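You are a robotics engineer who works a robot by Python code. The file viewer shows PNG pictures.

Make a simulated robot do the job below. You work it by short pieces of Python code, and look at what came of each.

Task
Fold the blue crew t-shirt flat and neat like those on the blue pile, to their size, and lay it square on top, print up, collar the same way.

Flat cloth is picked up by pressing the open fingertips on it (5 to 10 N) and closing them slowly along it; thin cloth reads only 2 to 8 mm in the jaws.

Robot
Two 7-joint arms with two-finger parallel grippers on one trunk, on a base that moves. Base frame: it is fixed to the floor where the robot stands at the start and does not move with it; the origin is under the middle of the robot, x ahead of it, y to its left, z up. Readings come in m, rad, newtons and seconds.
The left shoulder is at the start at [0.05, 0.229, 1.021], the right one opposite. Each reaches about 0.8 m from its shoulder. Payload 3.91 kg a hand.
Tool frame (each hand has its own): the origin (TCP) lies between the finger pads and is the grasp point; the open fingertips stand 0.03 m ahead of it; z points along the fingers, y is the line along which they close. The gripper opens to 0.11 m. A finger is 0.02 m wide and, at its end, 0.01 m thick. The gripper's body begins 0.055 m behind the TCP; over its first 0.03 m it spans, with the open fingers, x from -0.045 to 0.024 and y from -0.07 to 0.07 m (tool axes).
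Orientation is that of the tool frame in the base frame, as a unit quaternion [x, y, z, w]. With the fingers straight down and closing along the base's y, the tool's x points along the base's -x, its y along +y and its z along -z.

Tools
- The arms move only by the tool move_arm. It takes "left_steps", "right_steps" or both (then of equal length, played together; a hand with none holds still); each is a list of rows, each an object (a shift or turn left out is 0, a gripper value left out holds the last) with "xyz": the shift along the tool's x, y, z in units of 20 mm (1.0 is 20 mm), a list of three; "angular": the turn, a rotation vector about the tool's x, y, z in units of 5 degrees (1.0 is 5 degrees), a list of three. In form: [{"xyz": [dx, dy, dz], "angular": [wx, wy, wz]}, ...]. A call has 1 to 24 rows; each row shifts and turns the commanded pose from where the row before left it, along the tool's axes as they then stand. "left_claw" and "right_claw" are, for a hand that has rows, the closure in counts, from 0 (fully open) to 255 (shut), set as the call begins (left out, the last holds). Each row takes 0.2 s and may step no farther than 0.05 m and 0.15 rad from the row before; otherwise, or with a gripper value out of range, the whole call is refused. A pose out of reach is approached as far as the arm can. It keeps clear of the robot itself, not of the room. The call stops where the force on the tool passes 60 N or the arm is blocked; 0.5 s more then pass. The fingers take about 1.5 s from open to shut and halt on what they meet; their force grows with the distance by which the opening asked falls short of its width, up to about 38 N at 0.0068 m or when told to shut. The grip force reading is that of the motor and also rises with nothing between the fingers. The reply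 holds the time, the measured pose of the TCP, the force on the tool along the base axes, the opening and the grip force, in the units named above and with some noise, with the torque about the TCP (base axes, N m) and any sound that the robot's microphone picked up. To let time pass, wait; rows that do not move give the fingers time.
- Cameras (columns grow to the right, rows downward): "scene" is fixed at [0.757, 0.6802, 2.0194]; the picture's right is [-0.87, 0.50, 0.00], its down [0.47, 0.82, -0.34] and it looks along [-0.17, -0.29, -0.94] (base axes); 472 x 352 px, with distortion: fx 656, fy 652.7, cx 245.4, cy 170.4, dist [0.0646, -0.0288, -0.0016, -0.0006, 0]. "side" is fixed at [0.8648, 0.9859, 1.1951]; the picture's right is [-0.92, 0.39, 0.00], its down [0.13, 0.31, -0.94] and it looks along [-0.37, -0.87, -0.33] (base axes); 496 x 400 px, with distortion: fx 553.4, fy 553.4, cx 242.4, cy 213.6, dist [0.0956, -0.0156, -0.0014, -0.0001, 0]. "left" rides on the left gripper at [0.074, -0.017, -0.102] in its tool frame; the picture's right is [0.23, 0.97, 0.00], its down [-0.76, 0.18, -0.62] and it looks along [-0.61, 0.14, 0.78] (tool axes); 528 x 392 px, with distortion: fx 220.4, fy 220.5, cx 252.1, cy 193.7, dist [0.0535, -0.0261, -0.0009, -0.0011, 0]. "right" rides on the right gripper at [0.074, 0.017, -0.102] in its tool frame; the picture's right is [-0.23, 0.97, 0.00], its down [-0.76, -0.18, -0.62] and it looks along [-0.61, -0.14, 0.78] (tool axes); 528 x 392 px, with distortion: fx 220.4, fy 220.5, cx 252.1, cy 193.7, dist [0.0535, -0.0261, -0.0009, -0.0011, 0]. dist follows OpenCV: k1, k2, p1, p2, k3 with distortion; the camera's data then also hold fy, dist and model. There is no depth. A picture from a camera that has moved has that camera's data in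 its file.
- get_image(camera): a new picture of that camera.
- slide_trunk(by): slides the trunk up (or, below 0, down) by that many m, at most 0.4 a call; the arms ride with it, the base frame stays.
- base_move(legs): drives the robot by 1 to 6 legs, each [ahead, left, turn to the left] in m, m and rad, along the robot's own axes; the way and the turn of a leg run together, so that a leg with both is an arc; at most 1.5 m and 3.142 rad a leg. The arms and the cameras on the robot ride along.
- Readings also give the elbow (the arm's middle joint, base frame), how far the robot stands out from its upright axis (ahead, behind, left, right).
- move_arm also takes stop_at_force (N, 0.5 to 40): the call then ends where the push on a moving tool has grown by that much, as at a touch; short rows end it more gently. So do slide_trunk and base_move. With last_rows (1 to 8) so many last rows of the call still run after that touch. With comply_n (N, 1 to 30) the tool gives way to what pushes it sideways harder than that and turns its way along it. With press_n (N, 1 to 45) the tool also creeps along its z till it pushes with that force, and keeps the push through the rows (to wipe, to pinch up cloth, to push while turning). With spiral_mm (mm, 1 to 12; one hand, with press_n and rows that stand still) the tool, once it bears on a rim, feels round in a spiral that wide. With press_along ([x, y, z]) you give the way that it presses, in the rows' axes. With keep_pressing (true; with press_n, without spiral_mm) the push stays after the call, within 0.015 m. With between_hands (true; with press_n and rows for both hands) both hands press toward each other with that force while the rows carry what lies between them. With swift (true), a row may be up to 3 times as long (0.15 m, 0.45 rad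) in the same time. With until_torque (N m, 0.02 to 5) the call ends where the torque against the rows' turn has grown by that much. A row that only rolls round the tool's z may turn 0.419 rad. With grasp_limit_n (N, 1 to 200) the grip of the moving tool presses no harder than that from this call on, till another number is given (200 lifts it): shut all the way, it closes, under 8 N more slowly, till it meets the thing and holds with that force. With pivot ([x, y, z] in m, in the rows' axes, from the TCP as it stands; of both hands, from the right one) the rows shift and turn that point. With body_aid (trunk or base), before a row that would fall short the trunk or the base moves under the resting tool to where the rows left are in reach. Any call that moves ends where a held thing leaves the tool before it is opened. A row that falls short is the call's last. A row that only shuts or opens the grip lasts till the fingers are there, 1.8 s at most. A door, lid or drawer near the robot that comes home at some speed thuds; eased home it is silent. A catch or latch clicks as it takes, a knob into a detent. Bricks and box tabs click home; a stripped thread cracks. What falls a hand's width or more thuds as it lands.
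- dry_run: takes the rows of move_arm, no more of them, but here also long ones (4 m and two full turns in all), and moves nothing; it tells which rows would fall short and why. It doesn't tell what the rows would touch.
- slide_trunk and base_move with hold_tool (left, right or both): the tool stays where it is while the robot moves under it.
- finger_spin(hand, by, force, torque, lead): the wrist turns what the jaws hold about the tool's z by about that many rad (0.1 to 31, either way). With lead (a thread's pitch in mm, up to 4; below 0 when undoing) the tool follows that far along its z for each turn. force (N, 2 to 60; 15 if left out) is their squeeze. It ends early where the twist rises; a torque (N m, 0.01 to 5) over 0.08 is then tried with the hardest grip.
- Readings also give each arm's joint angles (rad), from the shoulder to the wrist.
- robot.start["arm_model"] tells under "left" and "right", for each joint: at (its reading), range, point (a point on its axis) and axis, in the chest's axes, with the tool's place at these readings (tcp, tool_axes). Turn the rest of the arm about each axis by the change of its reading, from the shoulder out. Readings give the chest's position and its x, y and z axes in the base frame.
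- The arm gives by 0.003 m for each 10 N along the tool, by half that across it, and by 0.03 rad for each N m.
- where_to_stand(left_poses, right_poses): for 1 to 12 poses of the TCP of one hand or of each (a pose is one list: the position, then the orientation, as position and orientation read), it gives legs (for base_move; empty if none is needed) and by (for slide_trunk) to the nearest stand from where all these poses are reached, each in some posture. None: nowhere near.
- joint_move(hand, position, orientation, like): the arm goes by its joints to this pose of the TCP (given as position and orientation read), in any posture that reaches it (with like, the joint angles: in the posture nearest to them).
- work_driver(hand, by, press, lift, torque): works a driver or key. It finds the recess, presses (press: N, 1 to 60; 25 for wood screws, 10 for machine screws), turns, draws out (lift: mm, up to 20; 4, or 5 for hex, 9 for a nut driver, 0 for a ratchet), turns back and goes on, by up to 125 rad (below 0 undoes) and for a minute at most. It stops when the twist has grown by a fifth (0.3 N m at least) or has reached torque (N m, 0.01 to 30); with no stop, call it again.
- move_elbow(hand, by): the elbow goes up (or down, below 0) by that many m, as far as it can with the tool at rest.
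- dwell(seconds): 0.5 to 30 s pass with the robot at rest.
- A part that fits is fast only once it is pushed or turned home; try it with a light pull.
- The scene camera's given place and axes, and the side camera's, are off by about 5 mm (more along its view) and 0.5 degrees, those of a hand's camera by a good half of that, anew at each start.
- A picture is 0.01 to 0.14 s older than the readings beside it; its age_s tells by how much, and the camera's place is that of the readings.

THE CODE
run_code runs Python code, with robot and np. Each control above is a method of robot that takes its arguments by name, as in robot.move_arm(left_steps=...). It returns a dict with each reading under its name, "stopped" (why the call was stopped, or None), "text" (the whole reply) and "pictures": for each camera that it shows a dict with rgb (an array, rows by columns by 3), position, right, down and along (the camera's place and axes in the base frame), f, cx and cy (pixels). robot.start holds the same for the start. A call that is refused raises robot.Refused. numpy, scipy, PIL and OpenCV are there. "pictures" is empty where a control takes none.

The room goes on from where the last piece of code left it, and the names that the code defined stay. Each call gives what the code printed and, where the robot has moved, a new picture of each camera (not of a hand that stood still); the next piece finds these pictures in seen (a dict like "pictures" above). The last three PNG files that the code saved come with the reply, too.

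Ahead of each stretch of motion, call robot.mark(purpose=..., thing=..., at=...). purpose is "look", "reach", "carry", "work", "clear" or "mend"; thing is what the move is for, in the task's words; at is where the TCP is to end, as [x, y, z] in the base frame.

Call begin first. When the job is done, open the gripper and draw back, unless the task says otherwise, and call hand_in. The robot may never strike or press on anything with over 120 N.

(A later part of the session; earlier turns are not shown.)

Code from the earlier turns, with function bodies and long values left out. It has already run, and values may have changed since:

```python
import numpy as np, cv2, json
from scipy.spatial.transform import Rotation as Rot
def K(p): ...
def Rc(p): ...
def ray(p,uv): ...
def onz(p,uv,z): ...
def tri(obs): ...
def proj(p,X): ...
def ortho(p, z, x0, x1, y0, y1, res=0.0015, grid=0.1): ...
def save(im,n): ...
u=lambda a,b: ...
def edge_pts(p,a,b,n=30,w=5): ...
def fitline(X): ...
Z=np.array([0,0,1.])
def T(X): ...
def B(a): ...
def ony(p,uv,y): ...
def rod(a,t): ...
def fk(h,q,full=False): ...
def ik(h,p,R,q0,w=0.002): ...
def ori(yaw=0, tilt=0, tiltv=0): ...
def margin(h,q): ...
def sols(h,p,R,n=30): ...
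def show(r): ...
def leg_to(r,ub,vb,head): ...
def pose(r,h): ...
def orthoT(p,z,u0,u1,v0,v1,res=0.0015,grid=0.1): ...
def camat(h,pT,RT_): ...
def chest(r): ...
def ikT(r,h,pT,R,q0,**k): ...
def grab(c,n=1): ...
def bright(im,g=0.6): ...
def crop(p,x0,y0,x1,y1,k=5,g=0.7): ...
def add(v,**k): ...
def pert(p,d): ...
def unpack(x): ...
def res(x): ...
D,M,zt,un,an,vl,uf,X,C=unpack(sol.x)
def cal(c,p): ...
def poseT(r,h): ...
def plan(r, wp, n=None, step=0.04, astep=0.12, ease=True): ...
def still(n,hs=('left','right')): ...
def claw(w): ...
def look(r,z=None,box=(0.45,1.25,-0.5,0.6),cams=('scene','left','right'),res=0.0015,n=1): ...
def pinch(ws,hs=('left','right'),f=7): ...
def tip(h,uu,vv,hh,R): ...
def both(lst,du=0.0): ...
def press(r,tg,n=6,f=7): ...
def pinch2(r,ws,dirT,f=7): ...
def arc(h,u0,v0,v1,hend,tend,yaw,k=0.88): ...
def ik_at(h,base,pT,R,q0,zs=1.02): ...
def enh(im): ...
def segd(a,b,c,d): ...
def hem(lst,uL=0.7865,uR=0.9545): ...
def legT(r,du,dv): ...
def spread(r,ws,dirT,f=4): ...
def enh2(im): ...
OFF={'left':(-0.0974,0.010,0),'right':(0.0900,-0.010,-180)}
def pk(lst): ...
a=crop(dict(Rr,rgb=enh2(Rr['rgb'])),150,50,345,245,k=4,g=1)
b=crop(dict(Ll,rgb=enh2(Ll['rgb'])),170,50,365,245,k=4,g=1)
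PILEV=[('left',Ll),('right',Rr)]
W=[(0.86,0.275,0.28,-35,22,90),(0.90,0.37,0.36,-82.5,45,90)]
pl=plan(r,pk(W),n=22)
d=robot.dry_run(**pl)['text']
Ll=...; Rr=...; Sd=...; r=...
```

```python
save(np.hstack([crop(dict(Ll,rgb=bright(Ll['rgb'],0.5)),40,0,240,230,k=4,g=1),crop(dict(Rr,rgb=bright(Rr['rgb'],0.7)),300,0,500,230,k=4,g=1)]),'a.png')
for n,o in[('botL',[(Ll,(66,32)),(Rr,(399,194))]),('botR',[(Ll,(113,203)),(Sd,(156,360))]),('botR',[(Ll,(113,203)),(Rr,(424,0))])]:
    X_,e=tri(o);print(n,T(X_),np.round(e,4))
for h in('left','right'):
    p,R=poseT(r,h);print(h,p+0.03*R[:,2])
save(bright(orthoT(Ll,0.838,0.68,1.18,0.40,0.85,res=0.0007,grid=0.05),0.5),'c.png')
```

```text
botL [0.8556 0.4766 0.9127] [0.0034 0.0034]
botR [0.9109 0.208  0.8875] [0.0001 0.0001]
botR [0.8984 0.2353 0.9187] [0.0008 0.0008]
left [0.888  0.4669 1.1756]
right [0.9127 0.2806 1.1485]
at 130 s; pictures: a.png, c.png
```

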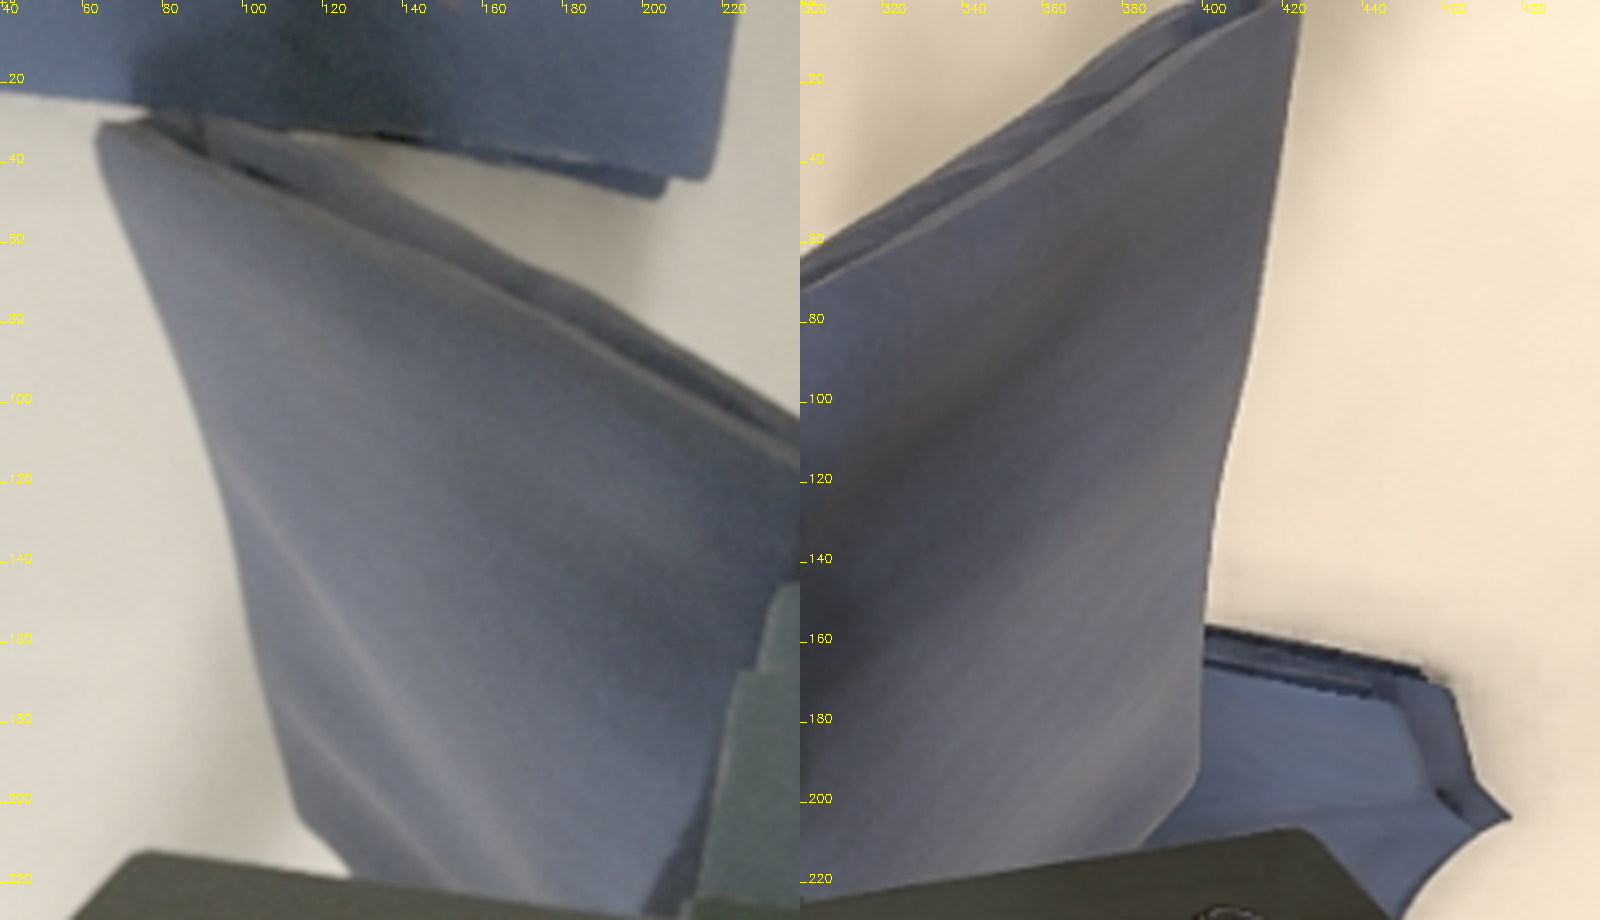

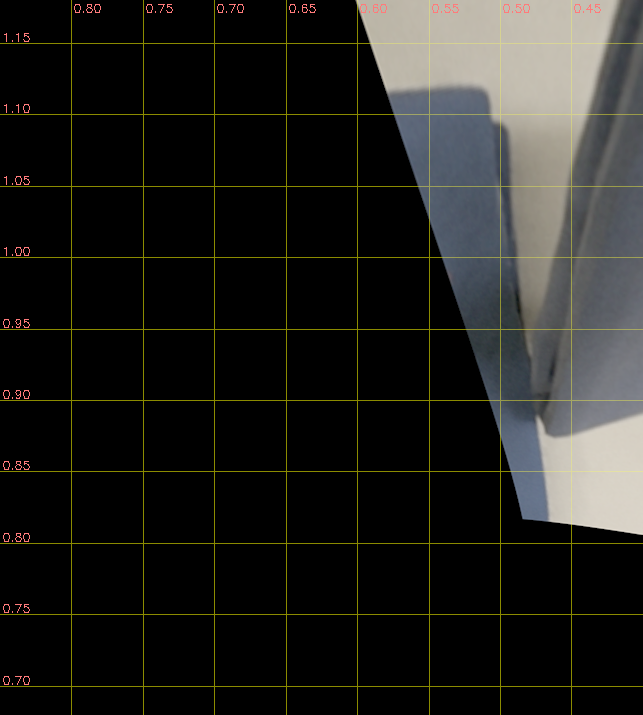

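```python
psi=np.radians(-82.5);a_=np.array([np.cos(psi),np.sin(psi),0]);n_=np.array([-np.sin(psi),np.cos(psi),0]);O=np.array([0.90,0.37,1.163])
def onpl(p,uv,off):
    o,d=ray(p,uv);o=T(o);d=T(d);X=o+d*(((O+off*n_)-o)@n_)/(d@n_);return np.array([(X-O)@a_,X[2]-O[2]]).round(3)
for off in(-0.01,0,0.01,0.02):
    print(off,'bar',onpl(Sd,(175.5,267),off),onpl(Sd,(388,361),off),'edge',onpl(Sd,(152,130),off),onpl(Sd,(152,240),off),onpl(Sd,(155,350),off),'bot',onpl(Sd,(162,365),off),onpl(Sd,(211,398),off),'ledge',onpl(Sd,(494,300),off),onpl(Sd,(483,398),off))
for off in(-0.035,-0.025,-0.015):
    print(off,'L',onpl(Ll,(65,32),off),onpl(Ll,(114,204),off),'R',onpl(Rr,(398,194),off),onpl(Rr,(424,0),off))
save(crop(dict(Sd,rgb=enh2(Sd['rgb'])),140,0,496,400,k=3,g=1),'a.png')
```

```text
-0.01 bar [ 0.133 -0.171] [-0.058 -0.185] edge [ 0.153 -0.057] [ 0.16  -0.153] [ 0.162 -0.265] bot [ 0.154 -0.277] [ 0.095 -0.286] ledge [-0.114 -0.121] [-0.116 -0.186]
0 bar [ 0.123 -0.165] [-0.062 -0.178] edge [ 0.143 -0.054] [ 0.149 -0.147] [ 0.152 -0.255] bot [ 0.144 -0.268] [ 0.087 -0.276] ledge [-0.116 -0.117] [-0.118 -0.179]
0.01 bar [ 0.114 -0.159] [-0.065 -0.171] edge [ 0.133 -0.051] [ 0.139 -0.142] [ 0.141 -0.246] bot [ 0.133 -0.258] [ 0.078 -0.266] ledge [-0.117 -0.112] [-0.12  -0.172]
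0.02 bar [ 0.104 -0.152] [-0.069 -0.165] edge [ 0.122 -0.048] [ 0.128 -0.136] [ 0.131 -0.236] bot [ 0.123 -0.248] [ 0.07  -0.256] ledge [-0.119 -0.107] [-0.121 -0.165]
-0.035 L [-0.117 -0.217] [ 0.073 -0.175] R [-0.101 -0.238] [ 0.139 -0.19 ]
-0.025 L [-0.109 -0.262] [ 0.109 -0.214] R [-0.138 -0.281] [ 0.135 -0.226]
-0.015 L [-0.101 -0.307] [ 0.144 -0.253] R [-0.175 -0.324] [ 0.132 -0.263]
at 130 s; pictures: a.png
```

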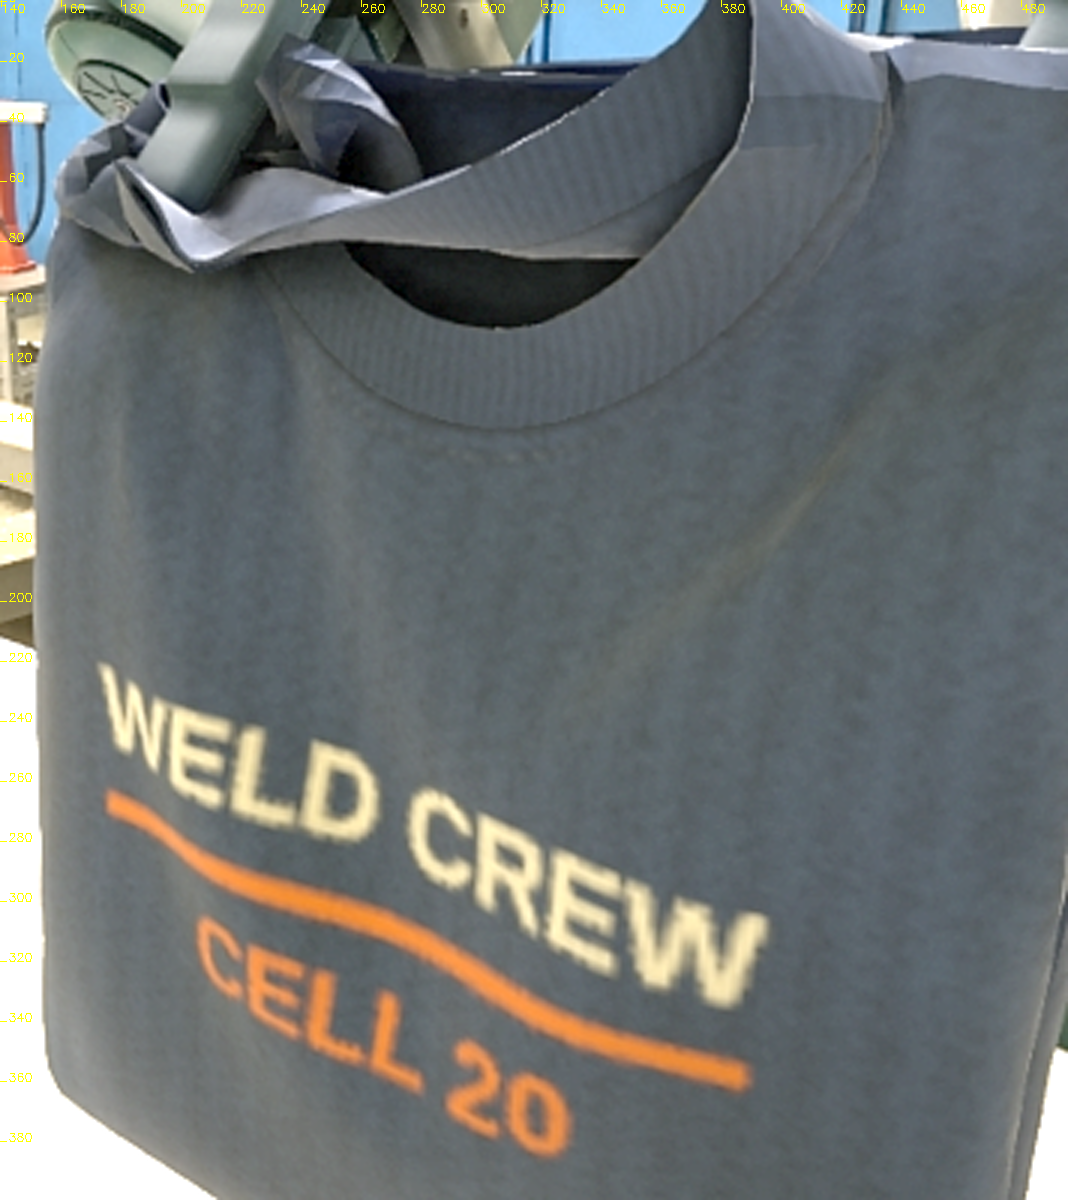

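```python
PH=7.0;PF=np.array([1.100,0.636]);pd=np.array([np.cos(np.radians(PH)),np.sin(np.radians(PH))]);HP=0.035
robot.mark(purpose='carry',thing='folded t-shirt',at=B([1.10,0.64,1.13]).tolist())
r=robot.base_move(legs=[legT(r,0.0,0.232)]);show(r)
OFF={'left':(-0.0954,0.016,0),'right':(0.0915,-0.016,-180)}
def ps(s_,h_,tl,be,lat=0):
    p=PF+pd*s_+np.array([-pd[1],pd[0]])*lat;return (p[0],p[1],HP+h_,PH-90,tl,be)
WA=[ps(-0.06,0.305,60,90),ps(0.035,0.285,70,90),ps(0.035,0.256,70,90)]
WB=[ps(0.005,0.249,70,92),ps(-0.03,0.233,68,98),ps(-0.08,0.195,66,110),ps(-0.135,0.14,62,125)]
pl=plan(r,pk(WA+WB),n=24);print(robot.dry_run(**pl)['text'])
Ll=cal('left',grab('left',6));Rr=cal('right',grab('right',3))
save(np.hstack([bright(orthoT(p,0.838,0.68,1.18,0.40,0.85,res=0.0007,grid=0.05),0.55) for p in(Ll,Rr)]),'c.png')
```

```text
stopped None t 132.8 base [0.1125, 0.6387, 0.538] chest T [0.3512 0.5452 1.0214]
left T [0.8675 0.6959 1.1961] F [ 0.5772  0.0828 -0.5   ] w 0.0068 g 8.2 q [2.367, 0.379, -1.672, 1.419, 1.599, -1.463, -0.538]
right T [0.8922 0.509  1.1698] F [ 1.1585  1.4656 -1.4   ] w 0.0084 g 38.1 q [2.272, 0.508, -1.592, 1.56, -1.649, 1.515, 2.641]
every row is in reach
at 133 s; pictures: scene, right, left, side, c.png
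```

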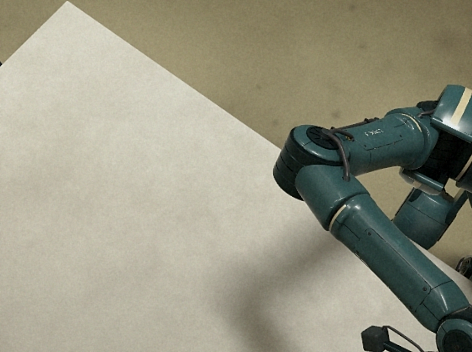

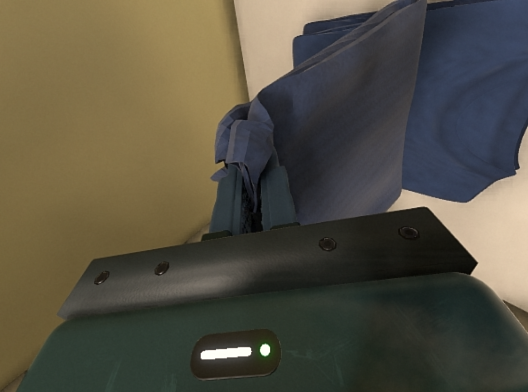

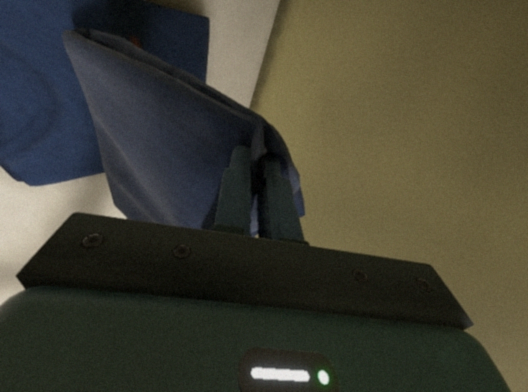

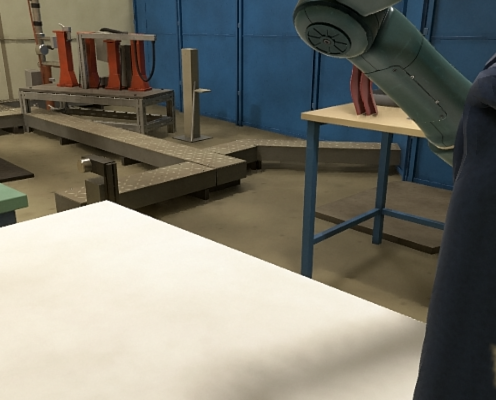

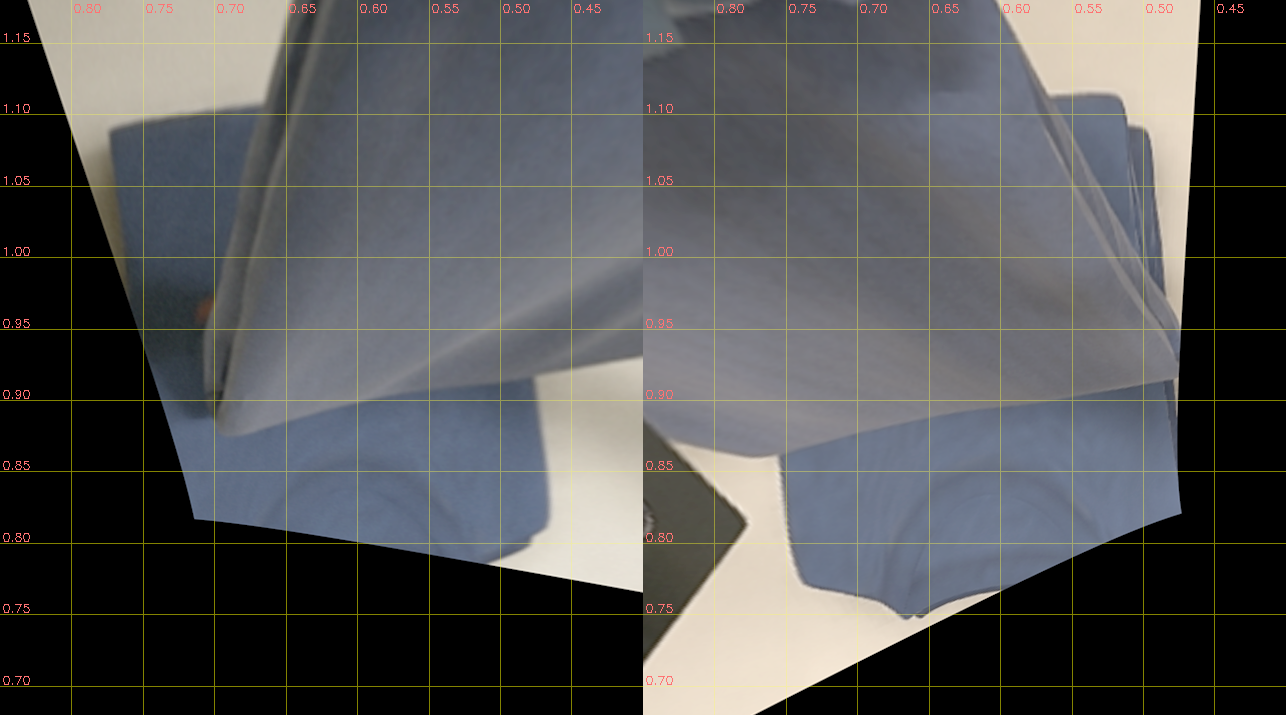

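```python
PH=7.3;PF=np.array([1.101,0.640]);pd=np.array([np.cos(np.radians(PH)),np.sin(np.radians(PH))])
pl=plan(r,pk([ps(-0.06,0.305,58,90),ps(0.025,0.288,65,90),ps(0.033,0.272,66,90)]),n=16)
d=robot.dry_run(**pl)['text'];print(d)
if d.startswith('every'):
    robot.mark(purpose='carry',thing='folded t-shirt',at=B([1.105,0.64,1.12]).tolist())
    r=robot.move_arm(**pl);show(r)
    Ll=cal('left',grab('left',6));Rr=cal('right',grab('right',3))
    save(np.hstack([crop(dict(Ll,rgb=bright(Ll['rgb'],0.5)),0,0,300,260,k=2,g=1),crop(dict(Rr,rgb=bright(Rr['rgb'],0.7)),228,0,528,260,k=2,g=1)]),'a.png')
```

```text
every row is in reach
stopped None t 137.8 base [0.1127, 0.6382, 0.538] chest T [0.351  0.5444 1.022 ]
left T [1.0936 0.735  1.1428] F [ 0.1309  0.0534 -0.4   ] w 0.0065 g 7.9 q [1.988, 0.063, -1.775, 0.639, 1.253, -0.852, -0.808]
right T [1.1174 0.5491 1.1024] F [ 1.566   1.4028 -1.    ] w 0.0084 g 37.5 q [1.923, 0.185, -1.731, 0.845, -2.084, 0.876, 2.499]
at 138 s; pictures: scene, right, left, side, a.png
```

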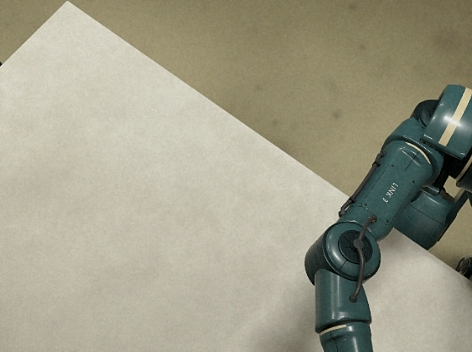

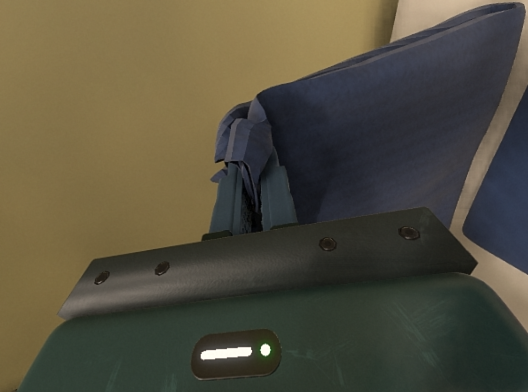

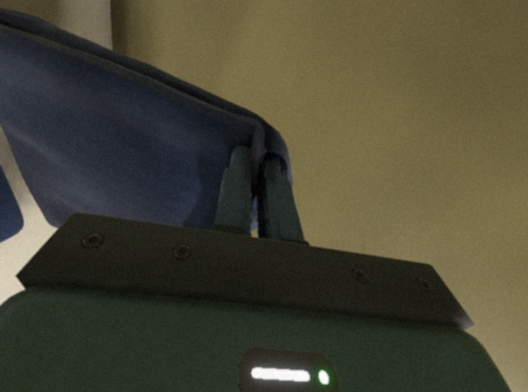

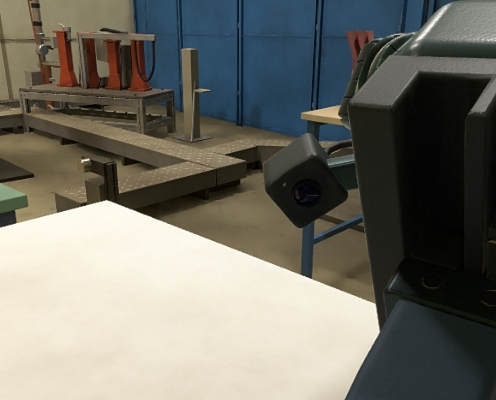

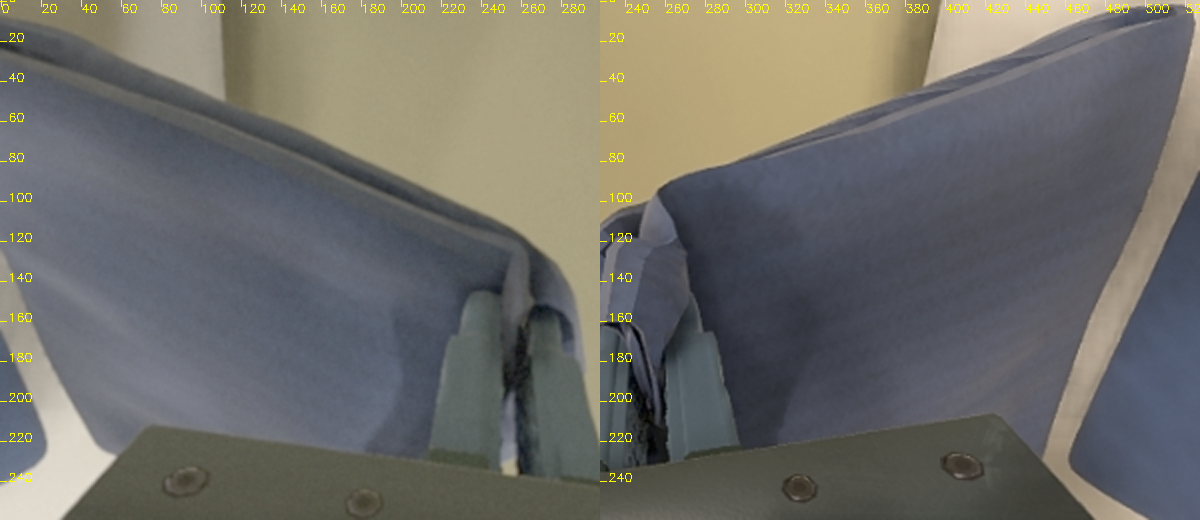

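```python
def PS(X): d=np.asarray(X)[:2]-PF;return np.array([d@pd,d@np.array([-pd[1],pd[0]]),X[2]]).round(4)
X_,e=tri([(Ll,(50,224)),(Rr,(522,6))]);print(PS(T(X_)),e)
for z in(0.838,0.85,0.86):
    print(z,'packet',[PS(T(onz(Rr,q,z))) for q in[(523,8),(503,90),(472,170),(449,226)]],[PS(T(onz(Ll,q,z))) for q in[(2,126),(25,180),(50,224)]])
print('pile',[PS(T(onz(Rr,q,0.832))) for q in[(527,87),(490,165),(463,230)]],[PS(T(onz(Ll,q,0.832))) for q in[(0,166),(22,225)]])
```

```text
[ 0.0203 -0.1264  0.8627] [np.float64(0.0033095252141774585), np.float64(0.003309525214177214)]
0.838 packet [array([ 0.0262, -0.1214,  0.838 ]), array([ 0.0213, -0.0546,  0.838 ]), array([0.0189, 0.037 , 0.838 ]), array([0.0167, 0.1343, 0.838 ])] [array([0.0307, 0.0106, 0.838 ]), array([ 0.0289, -0.0638,  0.838 ]), array([ 0.0333, -0.1517,  0.838 ])]
0.85 packet [array([ 0.0211, -0.1232,  0.85  ]), array([ 0.0164, -0.0592,  0.85  ]), array([0.0141, 0.0287, 0.85  ]), array([0.0119, 0.122 , 0.85  ])] [array([0.0262, 0.0163, 0.85  ]), array([ 0.0245, -0.0554,  0.85  ]), array([ 0.0287, -0.1401,  0.85  ])]
0.86 packet [array([ 0.0168, -0.1247,  0.86  ]), array([ 0.0123, -0.063 ,  0.86  ]), array([0.0101, 0.0218, 0.86  ]), array([0.008 , 0.1118, 0.86  ])] [array([0.0224, 0.0211, 0.86  ]), array([ 0.0208, -0.0484,  0.86  ]), array([ 0.0249, -0.1304,  0.86  ])]
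pile [array([ 0.0068, -0.0581,  0.832 ]), array([0.0078, 0.0274, 0.832 ]), array([0.0027, 0.1339, 0.832 ])] [array([ 0.015 , -0.0381,  0.832 ]), array([ 0.0061, -0.1339,  0.832 ])]
at 138 s; pictures: none, as the robot has not moved
```

```python
pl=plan(r,pk([ps(0.022,0.252,66,90),ps(-0.005,0.240,66,93),ps(-0.04,0.222,65,99),ps(-0.085,0.188,63,110),ps(-0.14,0.135,60,125)]),n=18)
d=robot.dry_run(**pl)['text'];print(d)
if d.startswith('every'):
    robot.mark(purpose='carry',thing='folded t-shirt',at=B([0.82,0.605,0.87]).tolist())
    r=robot.move_arm(**pl);show(r)
    Ll=cal('left',grab('left',6));Rr=cal('right',grab('right',3))
    save(np.hstack([crop(dict(Ll,rgb=bright(Ll['rgb'],0.5)),0,0,330,260,k=2,g=1),crop(dict(Rr,rgb=bright(Rr['rgb'],0.7)),198,0,528,260,k=2,g=1)]),'a.png')
    save(np.hstack([bright(orthoT(p,0.842,0.68,1.18,0.40,0.85,res=0.0007,grid=0.05),0.55) for p in(Ll,Rr)]),'c.png')
```

```text
every row is in reach
stopped stopped in row 18 (left hand): the arm was blocked (forearm on something outside); the commanded pose is now the measured one t 143.3 base [0.1128, 0.6384, 0.538] chest T [0.3507 0.5437 1.022 ]
left T [0.9187 0.7019 1.0076] F [ 0.3488  0.8297 -0.1   ] w 0.0065 g 8.0 q [2.135, 0.447, -1.995, 1.815, 0.929, -1.103, 0.03]
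right T [0.9635 0.5292 0.9794] F [ 1.6341  1.0487 -1.2   ] w 0.0084 g 37.3 q [1.752, 0.555, -1.637, 1.791, -2.452, 1.283, 2.979]
at 144 s; hardest press of base, trunk or arm so far: 73 N; pictures: scene, right, left, side, a.png, c.png
```

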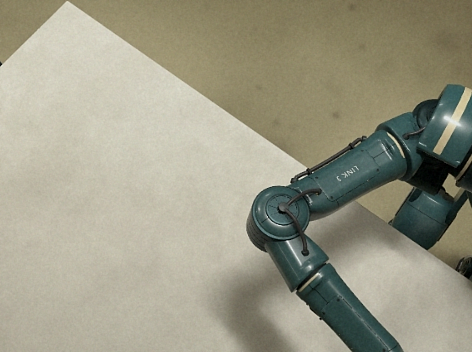

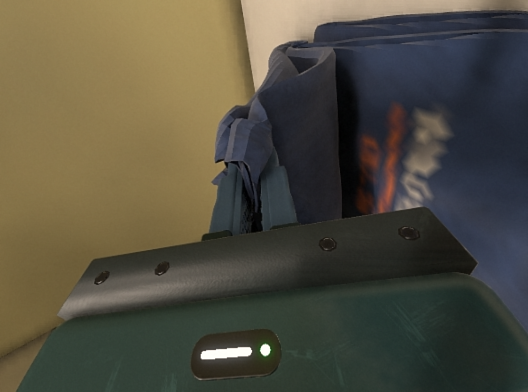

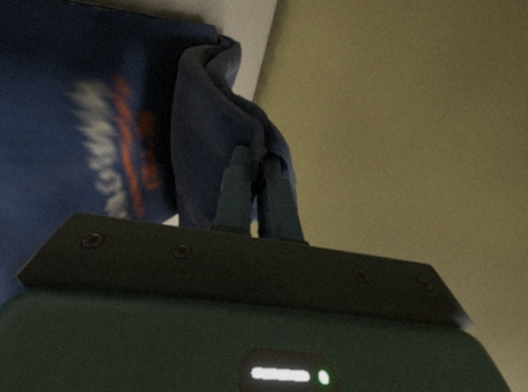

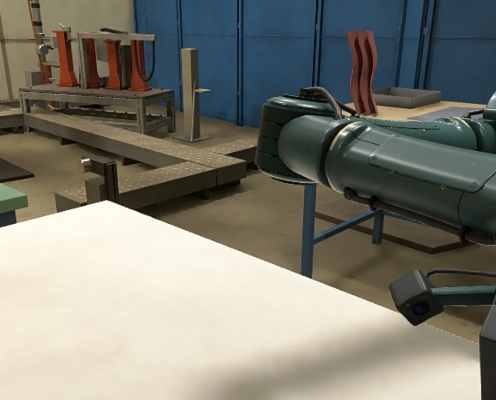

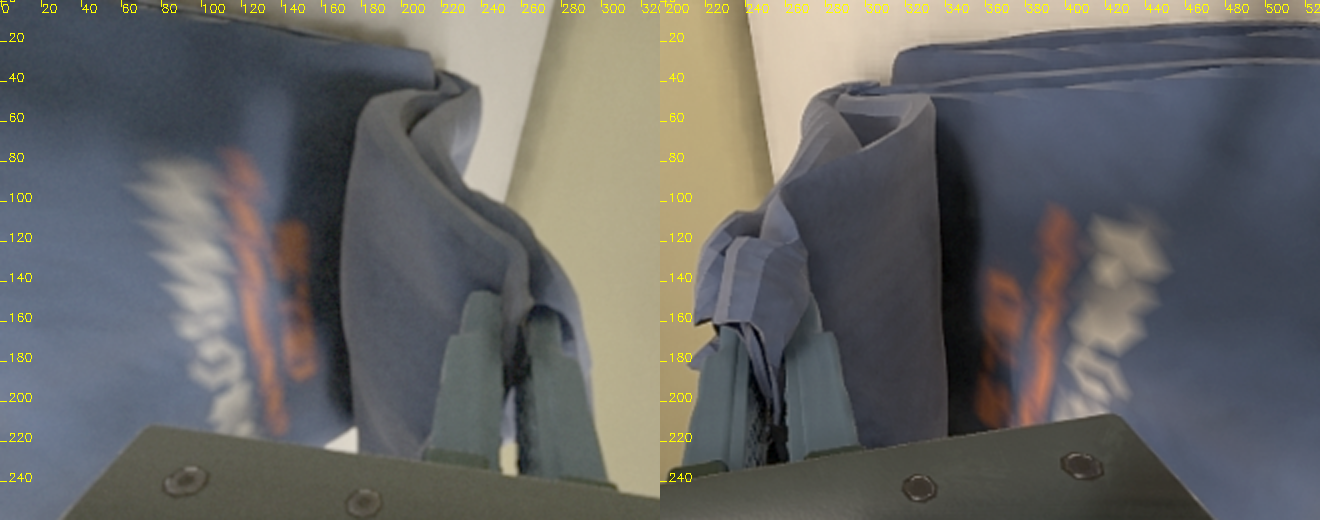

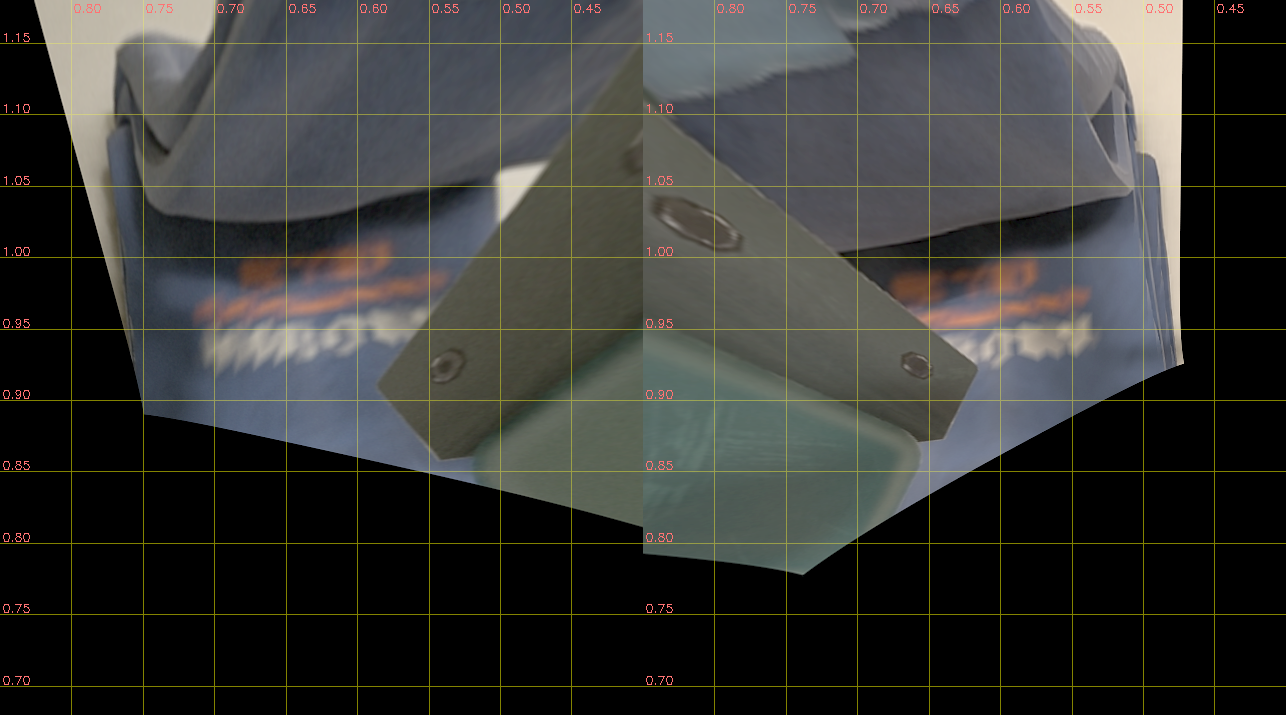

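```python
print(r['text'])
c,A=chest(r)
for h in('left','right'):
    print(h,[T(c+A@p).round(3) for p in fk(h,np.array(r[h+'_joint angles']),True)[2]],T(np.array(r[h+'_elbow'])))
print('dark line at floor level',[T(onz(C['L2'],u(*q),0)).round(3) for q in[(1365,218),(1580,205)]],[T(onz(C['L1'],u(*q),0)).round(3) for q in[(1255,5),(1130,235)]],[T(onz(C['L0'],u(*q),0)).round(3) for q in[(1325,5),(1295,130),(1245,300)]])
```

```text
clock: 143.3
left_position: [0.5749, 1.0031, 1.0076]
left_orientation: [0.438, 0.747, 0.432, 0.251]
left_ft_force: [0.0, 0.9, -0.1]
left_wrist_torque: [-0.08, 0.02, -0.08]
left_grip_width: 0.0065
left_grasp_force: 8.0
left_joint angles: [2.135, 0.447, -1.995, 1.815, 0.929, -1.103, 0.03]
left_elbow: [0.189, 1.0879, 1.1679]
right_position: [0.6831, 0.8612, 0.9794]
right_orientation: [0.748, -0.429, 0.253, -0.439]
right_ft_force: [1.1, 1.6, -1.2]
right_wrist_torque: [-0.14, 0.03, -0.05]
right_grip_width: 0.0084
right_grasp_force: 37.3
right_joint angles: [1.752, 0.555, -1.637, 1.791, -2.452, 1.283, 2.979]
right_elbow: [0.5799, 0.4801, 1.0701]
left joints allow a turn about the tool's z of: [3.316, -4.363]
right joints allow a turn about the tool's z of: [0.524, -6.283]
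the left forearm leant on something, up to 73 N
trunk travel left (down, up): [-0.242, 0.261]
robot x, y, heading: [0.1128, 0.6384, 0.538]
stands out: [0.64, 0.3, 0.41, 0.44]
chest position: [0.1126, 0.6371, 1.022]
chest axes: [[0.8575, 0.5145, 0.0005], [-0.5145, 0.8575, 0.0009], [0.0, -0.001, 1.0]]
hardest press of base, trunk or arm so far: 73 N
stops so far: 1
stopped in row 18 (left hand): the arm was blocked (forearm on something outside); the commanded pose is now the measured one
left [array([0.377, 0.714, 1.022]), array([0.368, 0.777, 1.022]), array([0.432, 0.827, 1.067]), array([0.596, 0.929, 1.169]), array([0.658, 0.855, 1.154]), array([0.755, 0.683, 1.103]), array([0.803, 0.689, 1.075])] [0.5958 0.9297 1.1679]
right [array([0.424, 0.388, 1.022]), array([0.433, 0.324, 1.022]), array([0.517, 0.287, 1.036]), array([0.721, 0.217, 1.07 ]), array([0.759, 0.308, 1.073]), array([0.799, 0.508, 1.072]), array([0.846, 0.514, 1.045])] [0.7206 0.2179 1.0701]
dark line at floor level [array([0.027, 0.973, 0.   ]), array([-0.265,  0.964,  0.   ])] [array([0.251, 0.987, 0.   ]), array([0.534, 0.982, 0.   ])] [array([0.402, 0.987, 0.   ]), array([0.545, 0.989, 0.   ]), array([0.782, 0.983, 0.   ])]
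at 144 s; hardest press of base, trunk or arm so far: 73 N; pictures: none, as the robot has not moved
```

```python
robot.mark(purpose='mend',thing='left arm away from the wall',at=r['left_position'])
r=robot.base_move(legs=[legT(r,-0.07,-0.125)],hold_tool='both');show(r)
def elb(r): print('elbows',T(np.array(r['left_elbow'])),T(np.array(r['right_elbow'])))
elb(r)
WC=[ps(-0.19,0.092,56,140),ps(-0.235,0.05,52,158),ps(-0.258,0.024,48,172)]
for h in('left','right'):
    q=r[h+'_joint angles'];c,A=chest(r)
    for p_,R_ in pk(WC)[h]:
        q,e,a=ikT(r,h,p_,R_,q);print(h,q.round(2),round(e,3),T(c+A@fk(h,q,True)[2][3]).round(3))
print(robot.dry_run(**plan(r,pk(WC),n=12))['text'])
```

```text
stopped None t 147.2 base [0.0941, 0.4975, 0.542] chest T [0.2824 0.4208 1.0217]
left T [0.9197 0.7041 1.0071] F [-0.0147  0.2231 -0.1   ] w 0.0065 g 7.9 q [2.07, 0.618, -2.053, 1.545, 0.998, -0.808, -0.319]
right T [0.9645 0.5317 0.9787] F [ 1.4644  0.9031 -1.    ] w 0.0084 g 37.4 q [1.705, 0.082, -1.62, 1.131, -2.426, 1.141, 2.852]
elbows [0.5086 0.8515 1.1391] [0.6699 0.239  1.062 ]
left [ 2.07  0.74 -2.09  1.8   0.91 -0.9  -0.19] 0.0 [0.486 0.879 1.128]
left [ 2.04  0.81 -2.12  1.97  0.84 -0.96 -0.09] 0.0 [0.474 0.894 1.115]
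left [ 2.02  0.83 -2.14  2.03  0.85 -0.98 -0.08] 0.0 [0.472 0.898 1.108]
right [ 1.63  0.17 -1.59  1.39 -2.47  1.29  2.95] 0.0 [0.674 0.214 1.038]
right [ 1.48  0.2  -1.48  1.54 -2.55  1.44  2.95] 0.0 [0.674 0.203 0.996]
right [ 1.43  0.21 -1.46  1.59 -2.53  1.49  2.95] 0.0 [0.672 0.2   0.98 ]
every row is in reach
at 148 s; hardest press of base, trunk or arm so far: 73 N; pictures: scene, side
```

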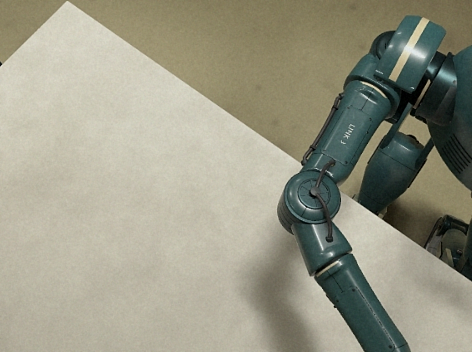

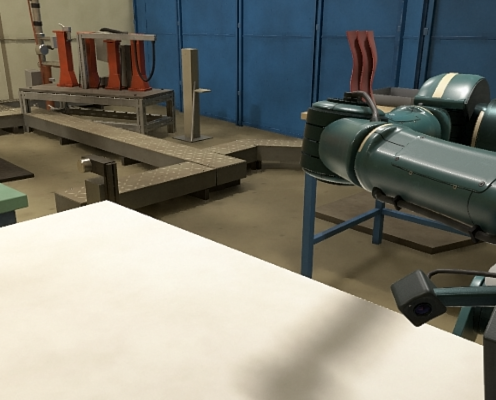

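```python
WC=[ps(-0.195,0.092,48,140),ps(-0.243,0.043,38,160)]
q=r['left_joint angles'];c,A=chest(r)
for p_,R_ in pk(WC+[ps(-0.265,0.02,33,175)])['left']:
    q,e,a=ikT(r,'left',p_,R_,q);pts=[T(c+A@x) for x in fk('left',q,True)[2]];S_,E_,W_=pts[1],pts[3],pts[5]
    ax=(W_-S_)/np.linalg.norm(W_-S_);ce=S_+ax*((E_-S_)@ax);rad=np.linalg.norm(E_-ce);print(E_.round(3),'worst v',round(ce[1]+rad*np.sqrt(1-ax[1]**2),3))
pl=plan(r,pk(WC),n=10);d=robot.dry_run(**pl)['text'];print(d)
if d.startswith('every'):
    robot.mark(purpose='carry',thing='folded t-shirt',at=B([0.82,0.605,0.885]).tolist())
    r=robot.move_arm(**pl);show(r);elb(r)
    Ll=cal('left',grab('left',6));Rr=cal('right',grab('right',3))
    save(np.hstack([crop(dict(Ll,rgb=bright(Ll['rgb'],0.5)),60,0,390,260,k=2,g=1),crop(dict(Rr,rgb=bright(Rr['rgb'],0.7)),120,0,450,260,k=2,g=1)]),'a.png')
    save(np.hstack([bright(orthoT(p,0.845,0.68,1.18,0.40,0.85,res=0.0007,grid=0.05),0.55) for p in(Ll,Rr)]),'c.png')
```

```text
[0.488 0.871 1.139] worst v 0.889
[0.482 0.881 1.131] worst v 0.9
[0.481 0.884 1.125] worst v 0.903
every row is in reach
stopped None t 150.8 base [0.0941, 0.4974, 0.542] chest T [0.2825 0.4206 1.0216]
left T [0.8153 0.6986 0.9124] F [ 0.3006  0.1991 -0.2   ] w 0.0065 g 7.6 q [2.082, 0.749, -2.105, 1.834, 1.258, -0.99, -0.375]
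right T [0.8684 0.5177 0.8951] F [ 1.4644  0.9031 -0.5   ] w 0.0084 g 37.1 q [1.628, 0.171, -1.574, 1.403, -2.152, 1.384, 2.875]
elbows [0.4821 0.8811 1.1292] [0.674  0.2124 1.0391]
at 151 s; hardest press of base, trunk or arm so far: 73 N; pictures: scene, right, left, side, a.png, c.png
```

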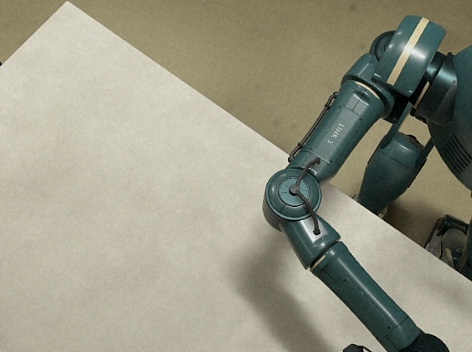

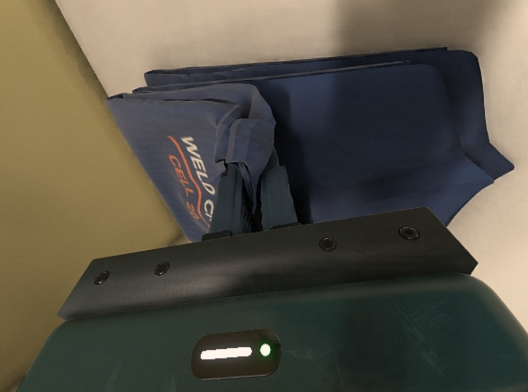

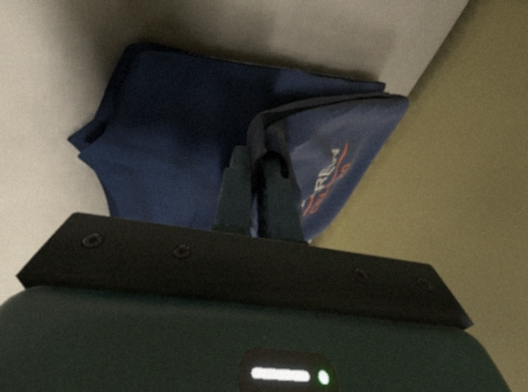

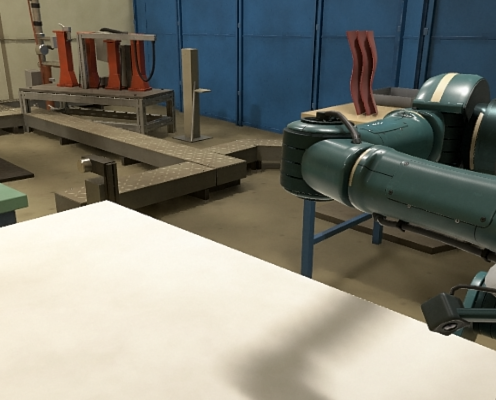

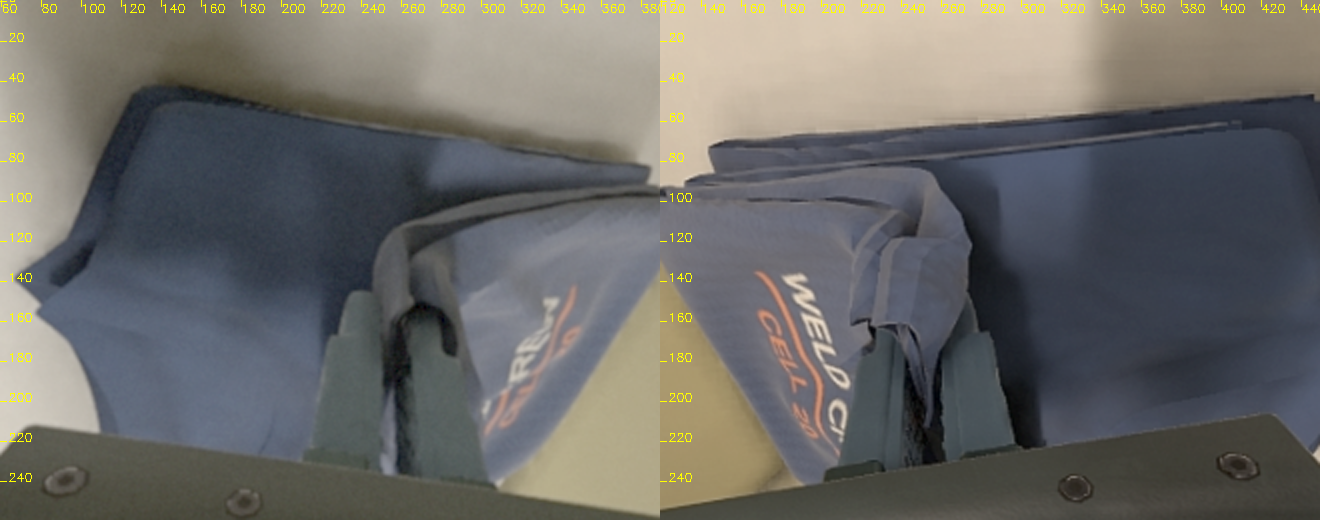

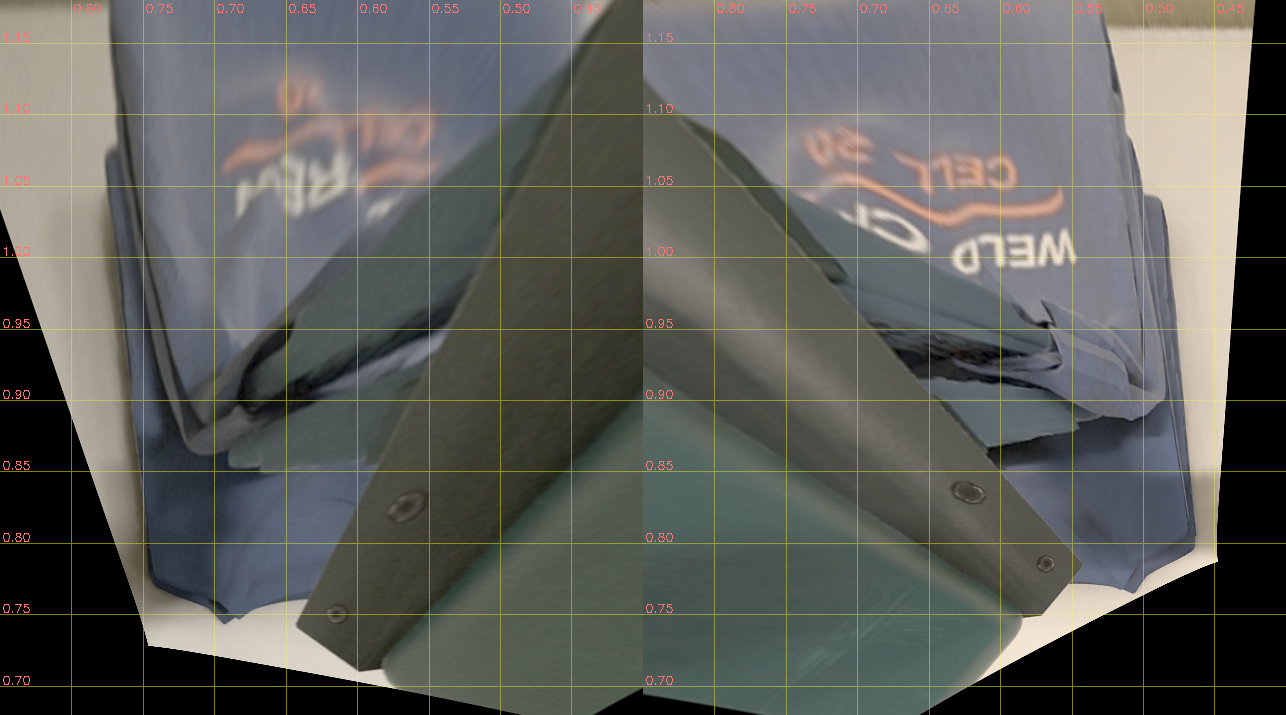

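```python
save(np.hstack([crop(dict(Ll,rgb=bright(Ll['rgb'],0.5)),280,60,430,260,k=5,g=1),crop(dict(Rr,rgb=bright(Rr['rgb'],0.7)),80,60,230,260,k=5,g=1)]),'a.png')
for n,o in[('farL',[(Ll,(408,99)),(Rr,(192,241))]),('farR',[(Ll,(310,243)),(Rr,(106,98))]),('barL',[(Ll,(347,143)),(Rr,(198,216))]),('barR',[(Ll,(302,215)),(Rr,(167.5,135))])]:
    X_,e=tri(o);print(n,PS(T(X_)),np.round(e,4))
for z in(0.83,0.85,0.86):
    print(z,'packet',PS(T(onz(Ll,(408,98),z))),PS(T(onz(Rr,(106,98),z))),'pile',PS(T(onz(Ll,(384,84),z))),PS(T(onz(Rr,(133,90),z))))
```

```text
farL [-0.0116  0.1318  0.8763] [0.0032 0.0032]
farR [-0.0425 -0.1313  0.8779] [0.0006 0.0006]
barL [-0.0503  0.0646  0.8545] [0.0007 0.0007]
barR [-0.0634 -0.0758  0.8466] [0.0018 0.0018]
0.83 packet [0.1526 0.1164 0.83  ] [ 0.1017 -0.1136  0.83  ] pile [0.0228 0.1353 0.83  ] [-0.0037 -0.1239  0.83  ]
0.85 packet [0.0857 0.1231 0.85  ] [ 0.0406 -0.1211  0.85  ] pile [-0.0269  0.1396  0.85  ] [-0.0497 -0.1299  0.85  ]
0.86 packet [0.0522 0.1265 0.86  ] [ 0.0101 -0.1248  0.86  ] pile [-0.0518  0.1417  0.86  ] [-0.0727 -0.1329  0.86  ]
at 151 s; hardest press of base, trunk or arm so far: 73 N; pictures: a.png
```

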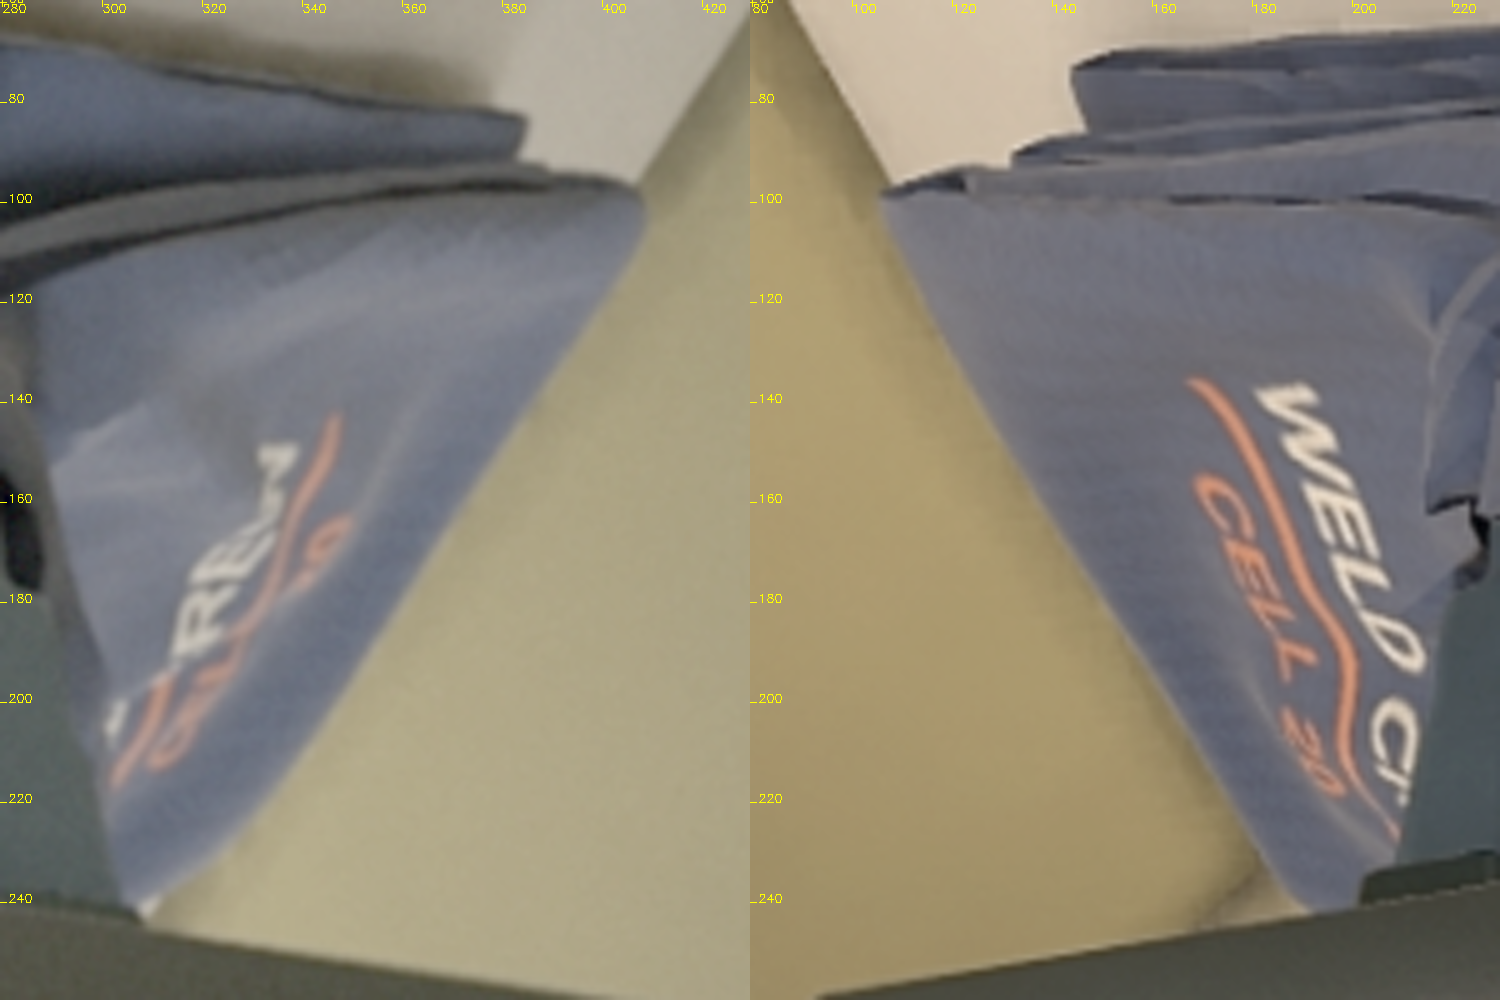

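```python
pl=plan(r,pk([ps(-0.266,0.019,34,176,lat=0.002)]),n=4)
robot.mark(purpose='carry',thing='folded t-shirt',at=B([0.82,0.605,0.88]).tolist())
r=robot.move_arm(**pl);show(r);elb(r)
Ll=cal('left',grab('left',6));Rr=cal('right',grab('right',3))
save(np.hstack([crop(dict(Ll,rgb=bright(Ll['rgb'],0.5)),200,60,430,260,k=3,g=1),crop(dict(Rr,rgb=bright(Rr['rgb'],0.7)),70,60,300,260,k=3,g=1)]),'a.png')
```

```text
stopped None t 152.3 base [0.0941, 0.4974, 0.542] chest T [0.2823 0.4205 1.0216]
left T [0.7918 0.6992 0.8868] F [ 1.0916 -0.2419  0.3   ] w 0.0068 g 8.5 q [2.058, 0.782, -2.117, 1.892, 1.274, -1.007, -0.37]
right T [0.8475 0.5175 0.8779] F [2.6094 0.5303 2.3   ] w 0.0084 g 37.6 q [1.602, 0.175, -1.571, 1.445, -2.117, 1.421, 2.901]
elbows [0.4776 0.8883 1.121 ] [0.6744 0.2111 1.0322]
at 152 s; hardest press of base, trunk or arm so far: 73 N; pictures: scene, right, left, side, a.png
```

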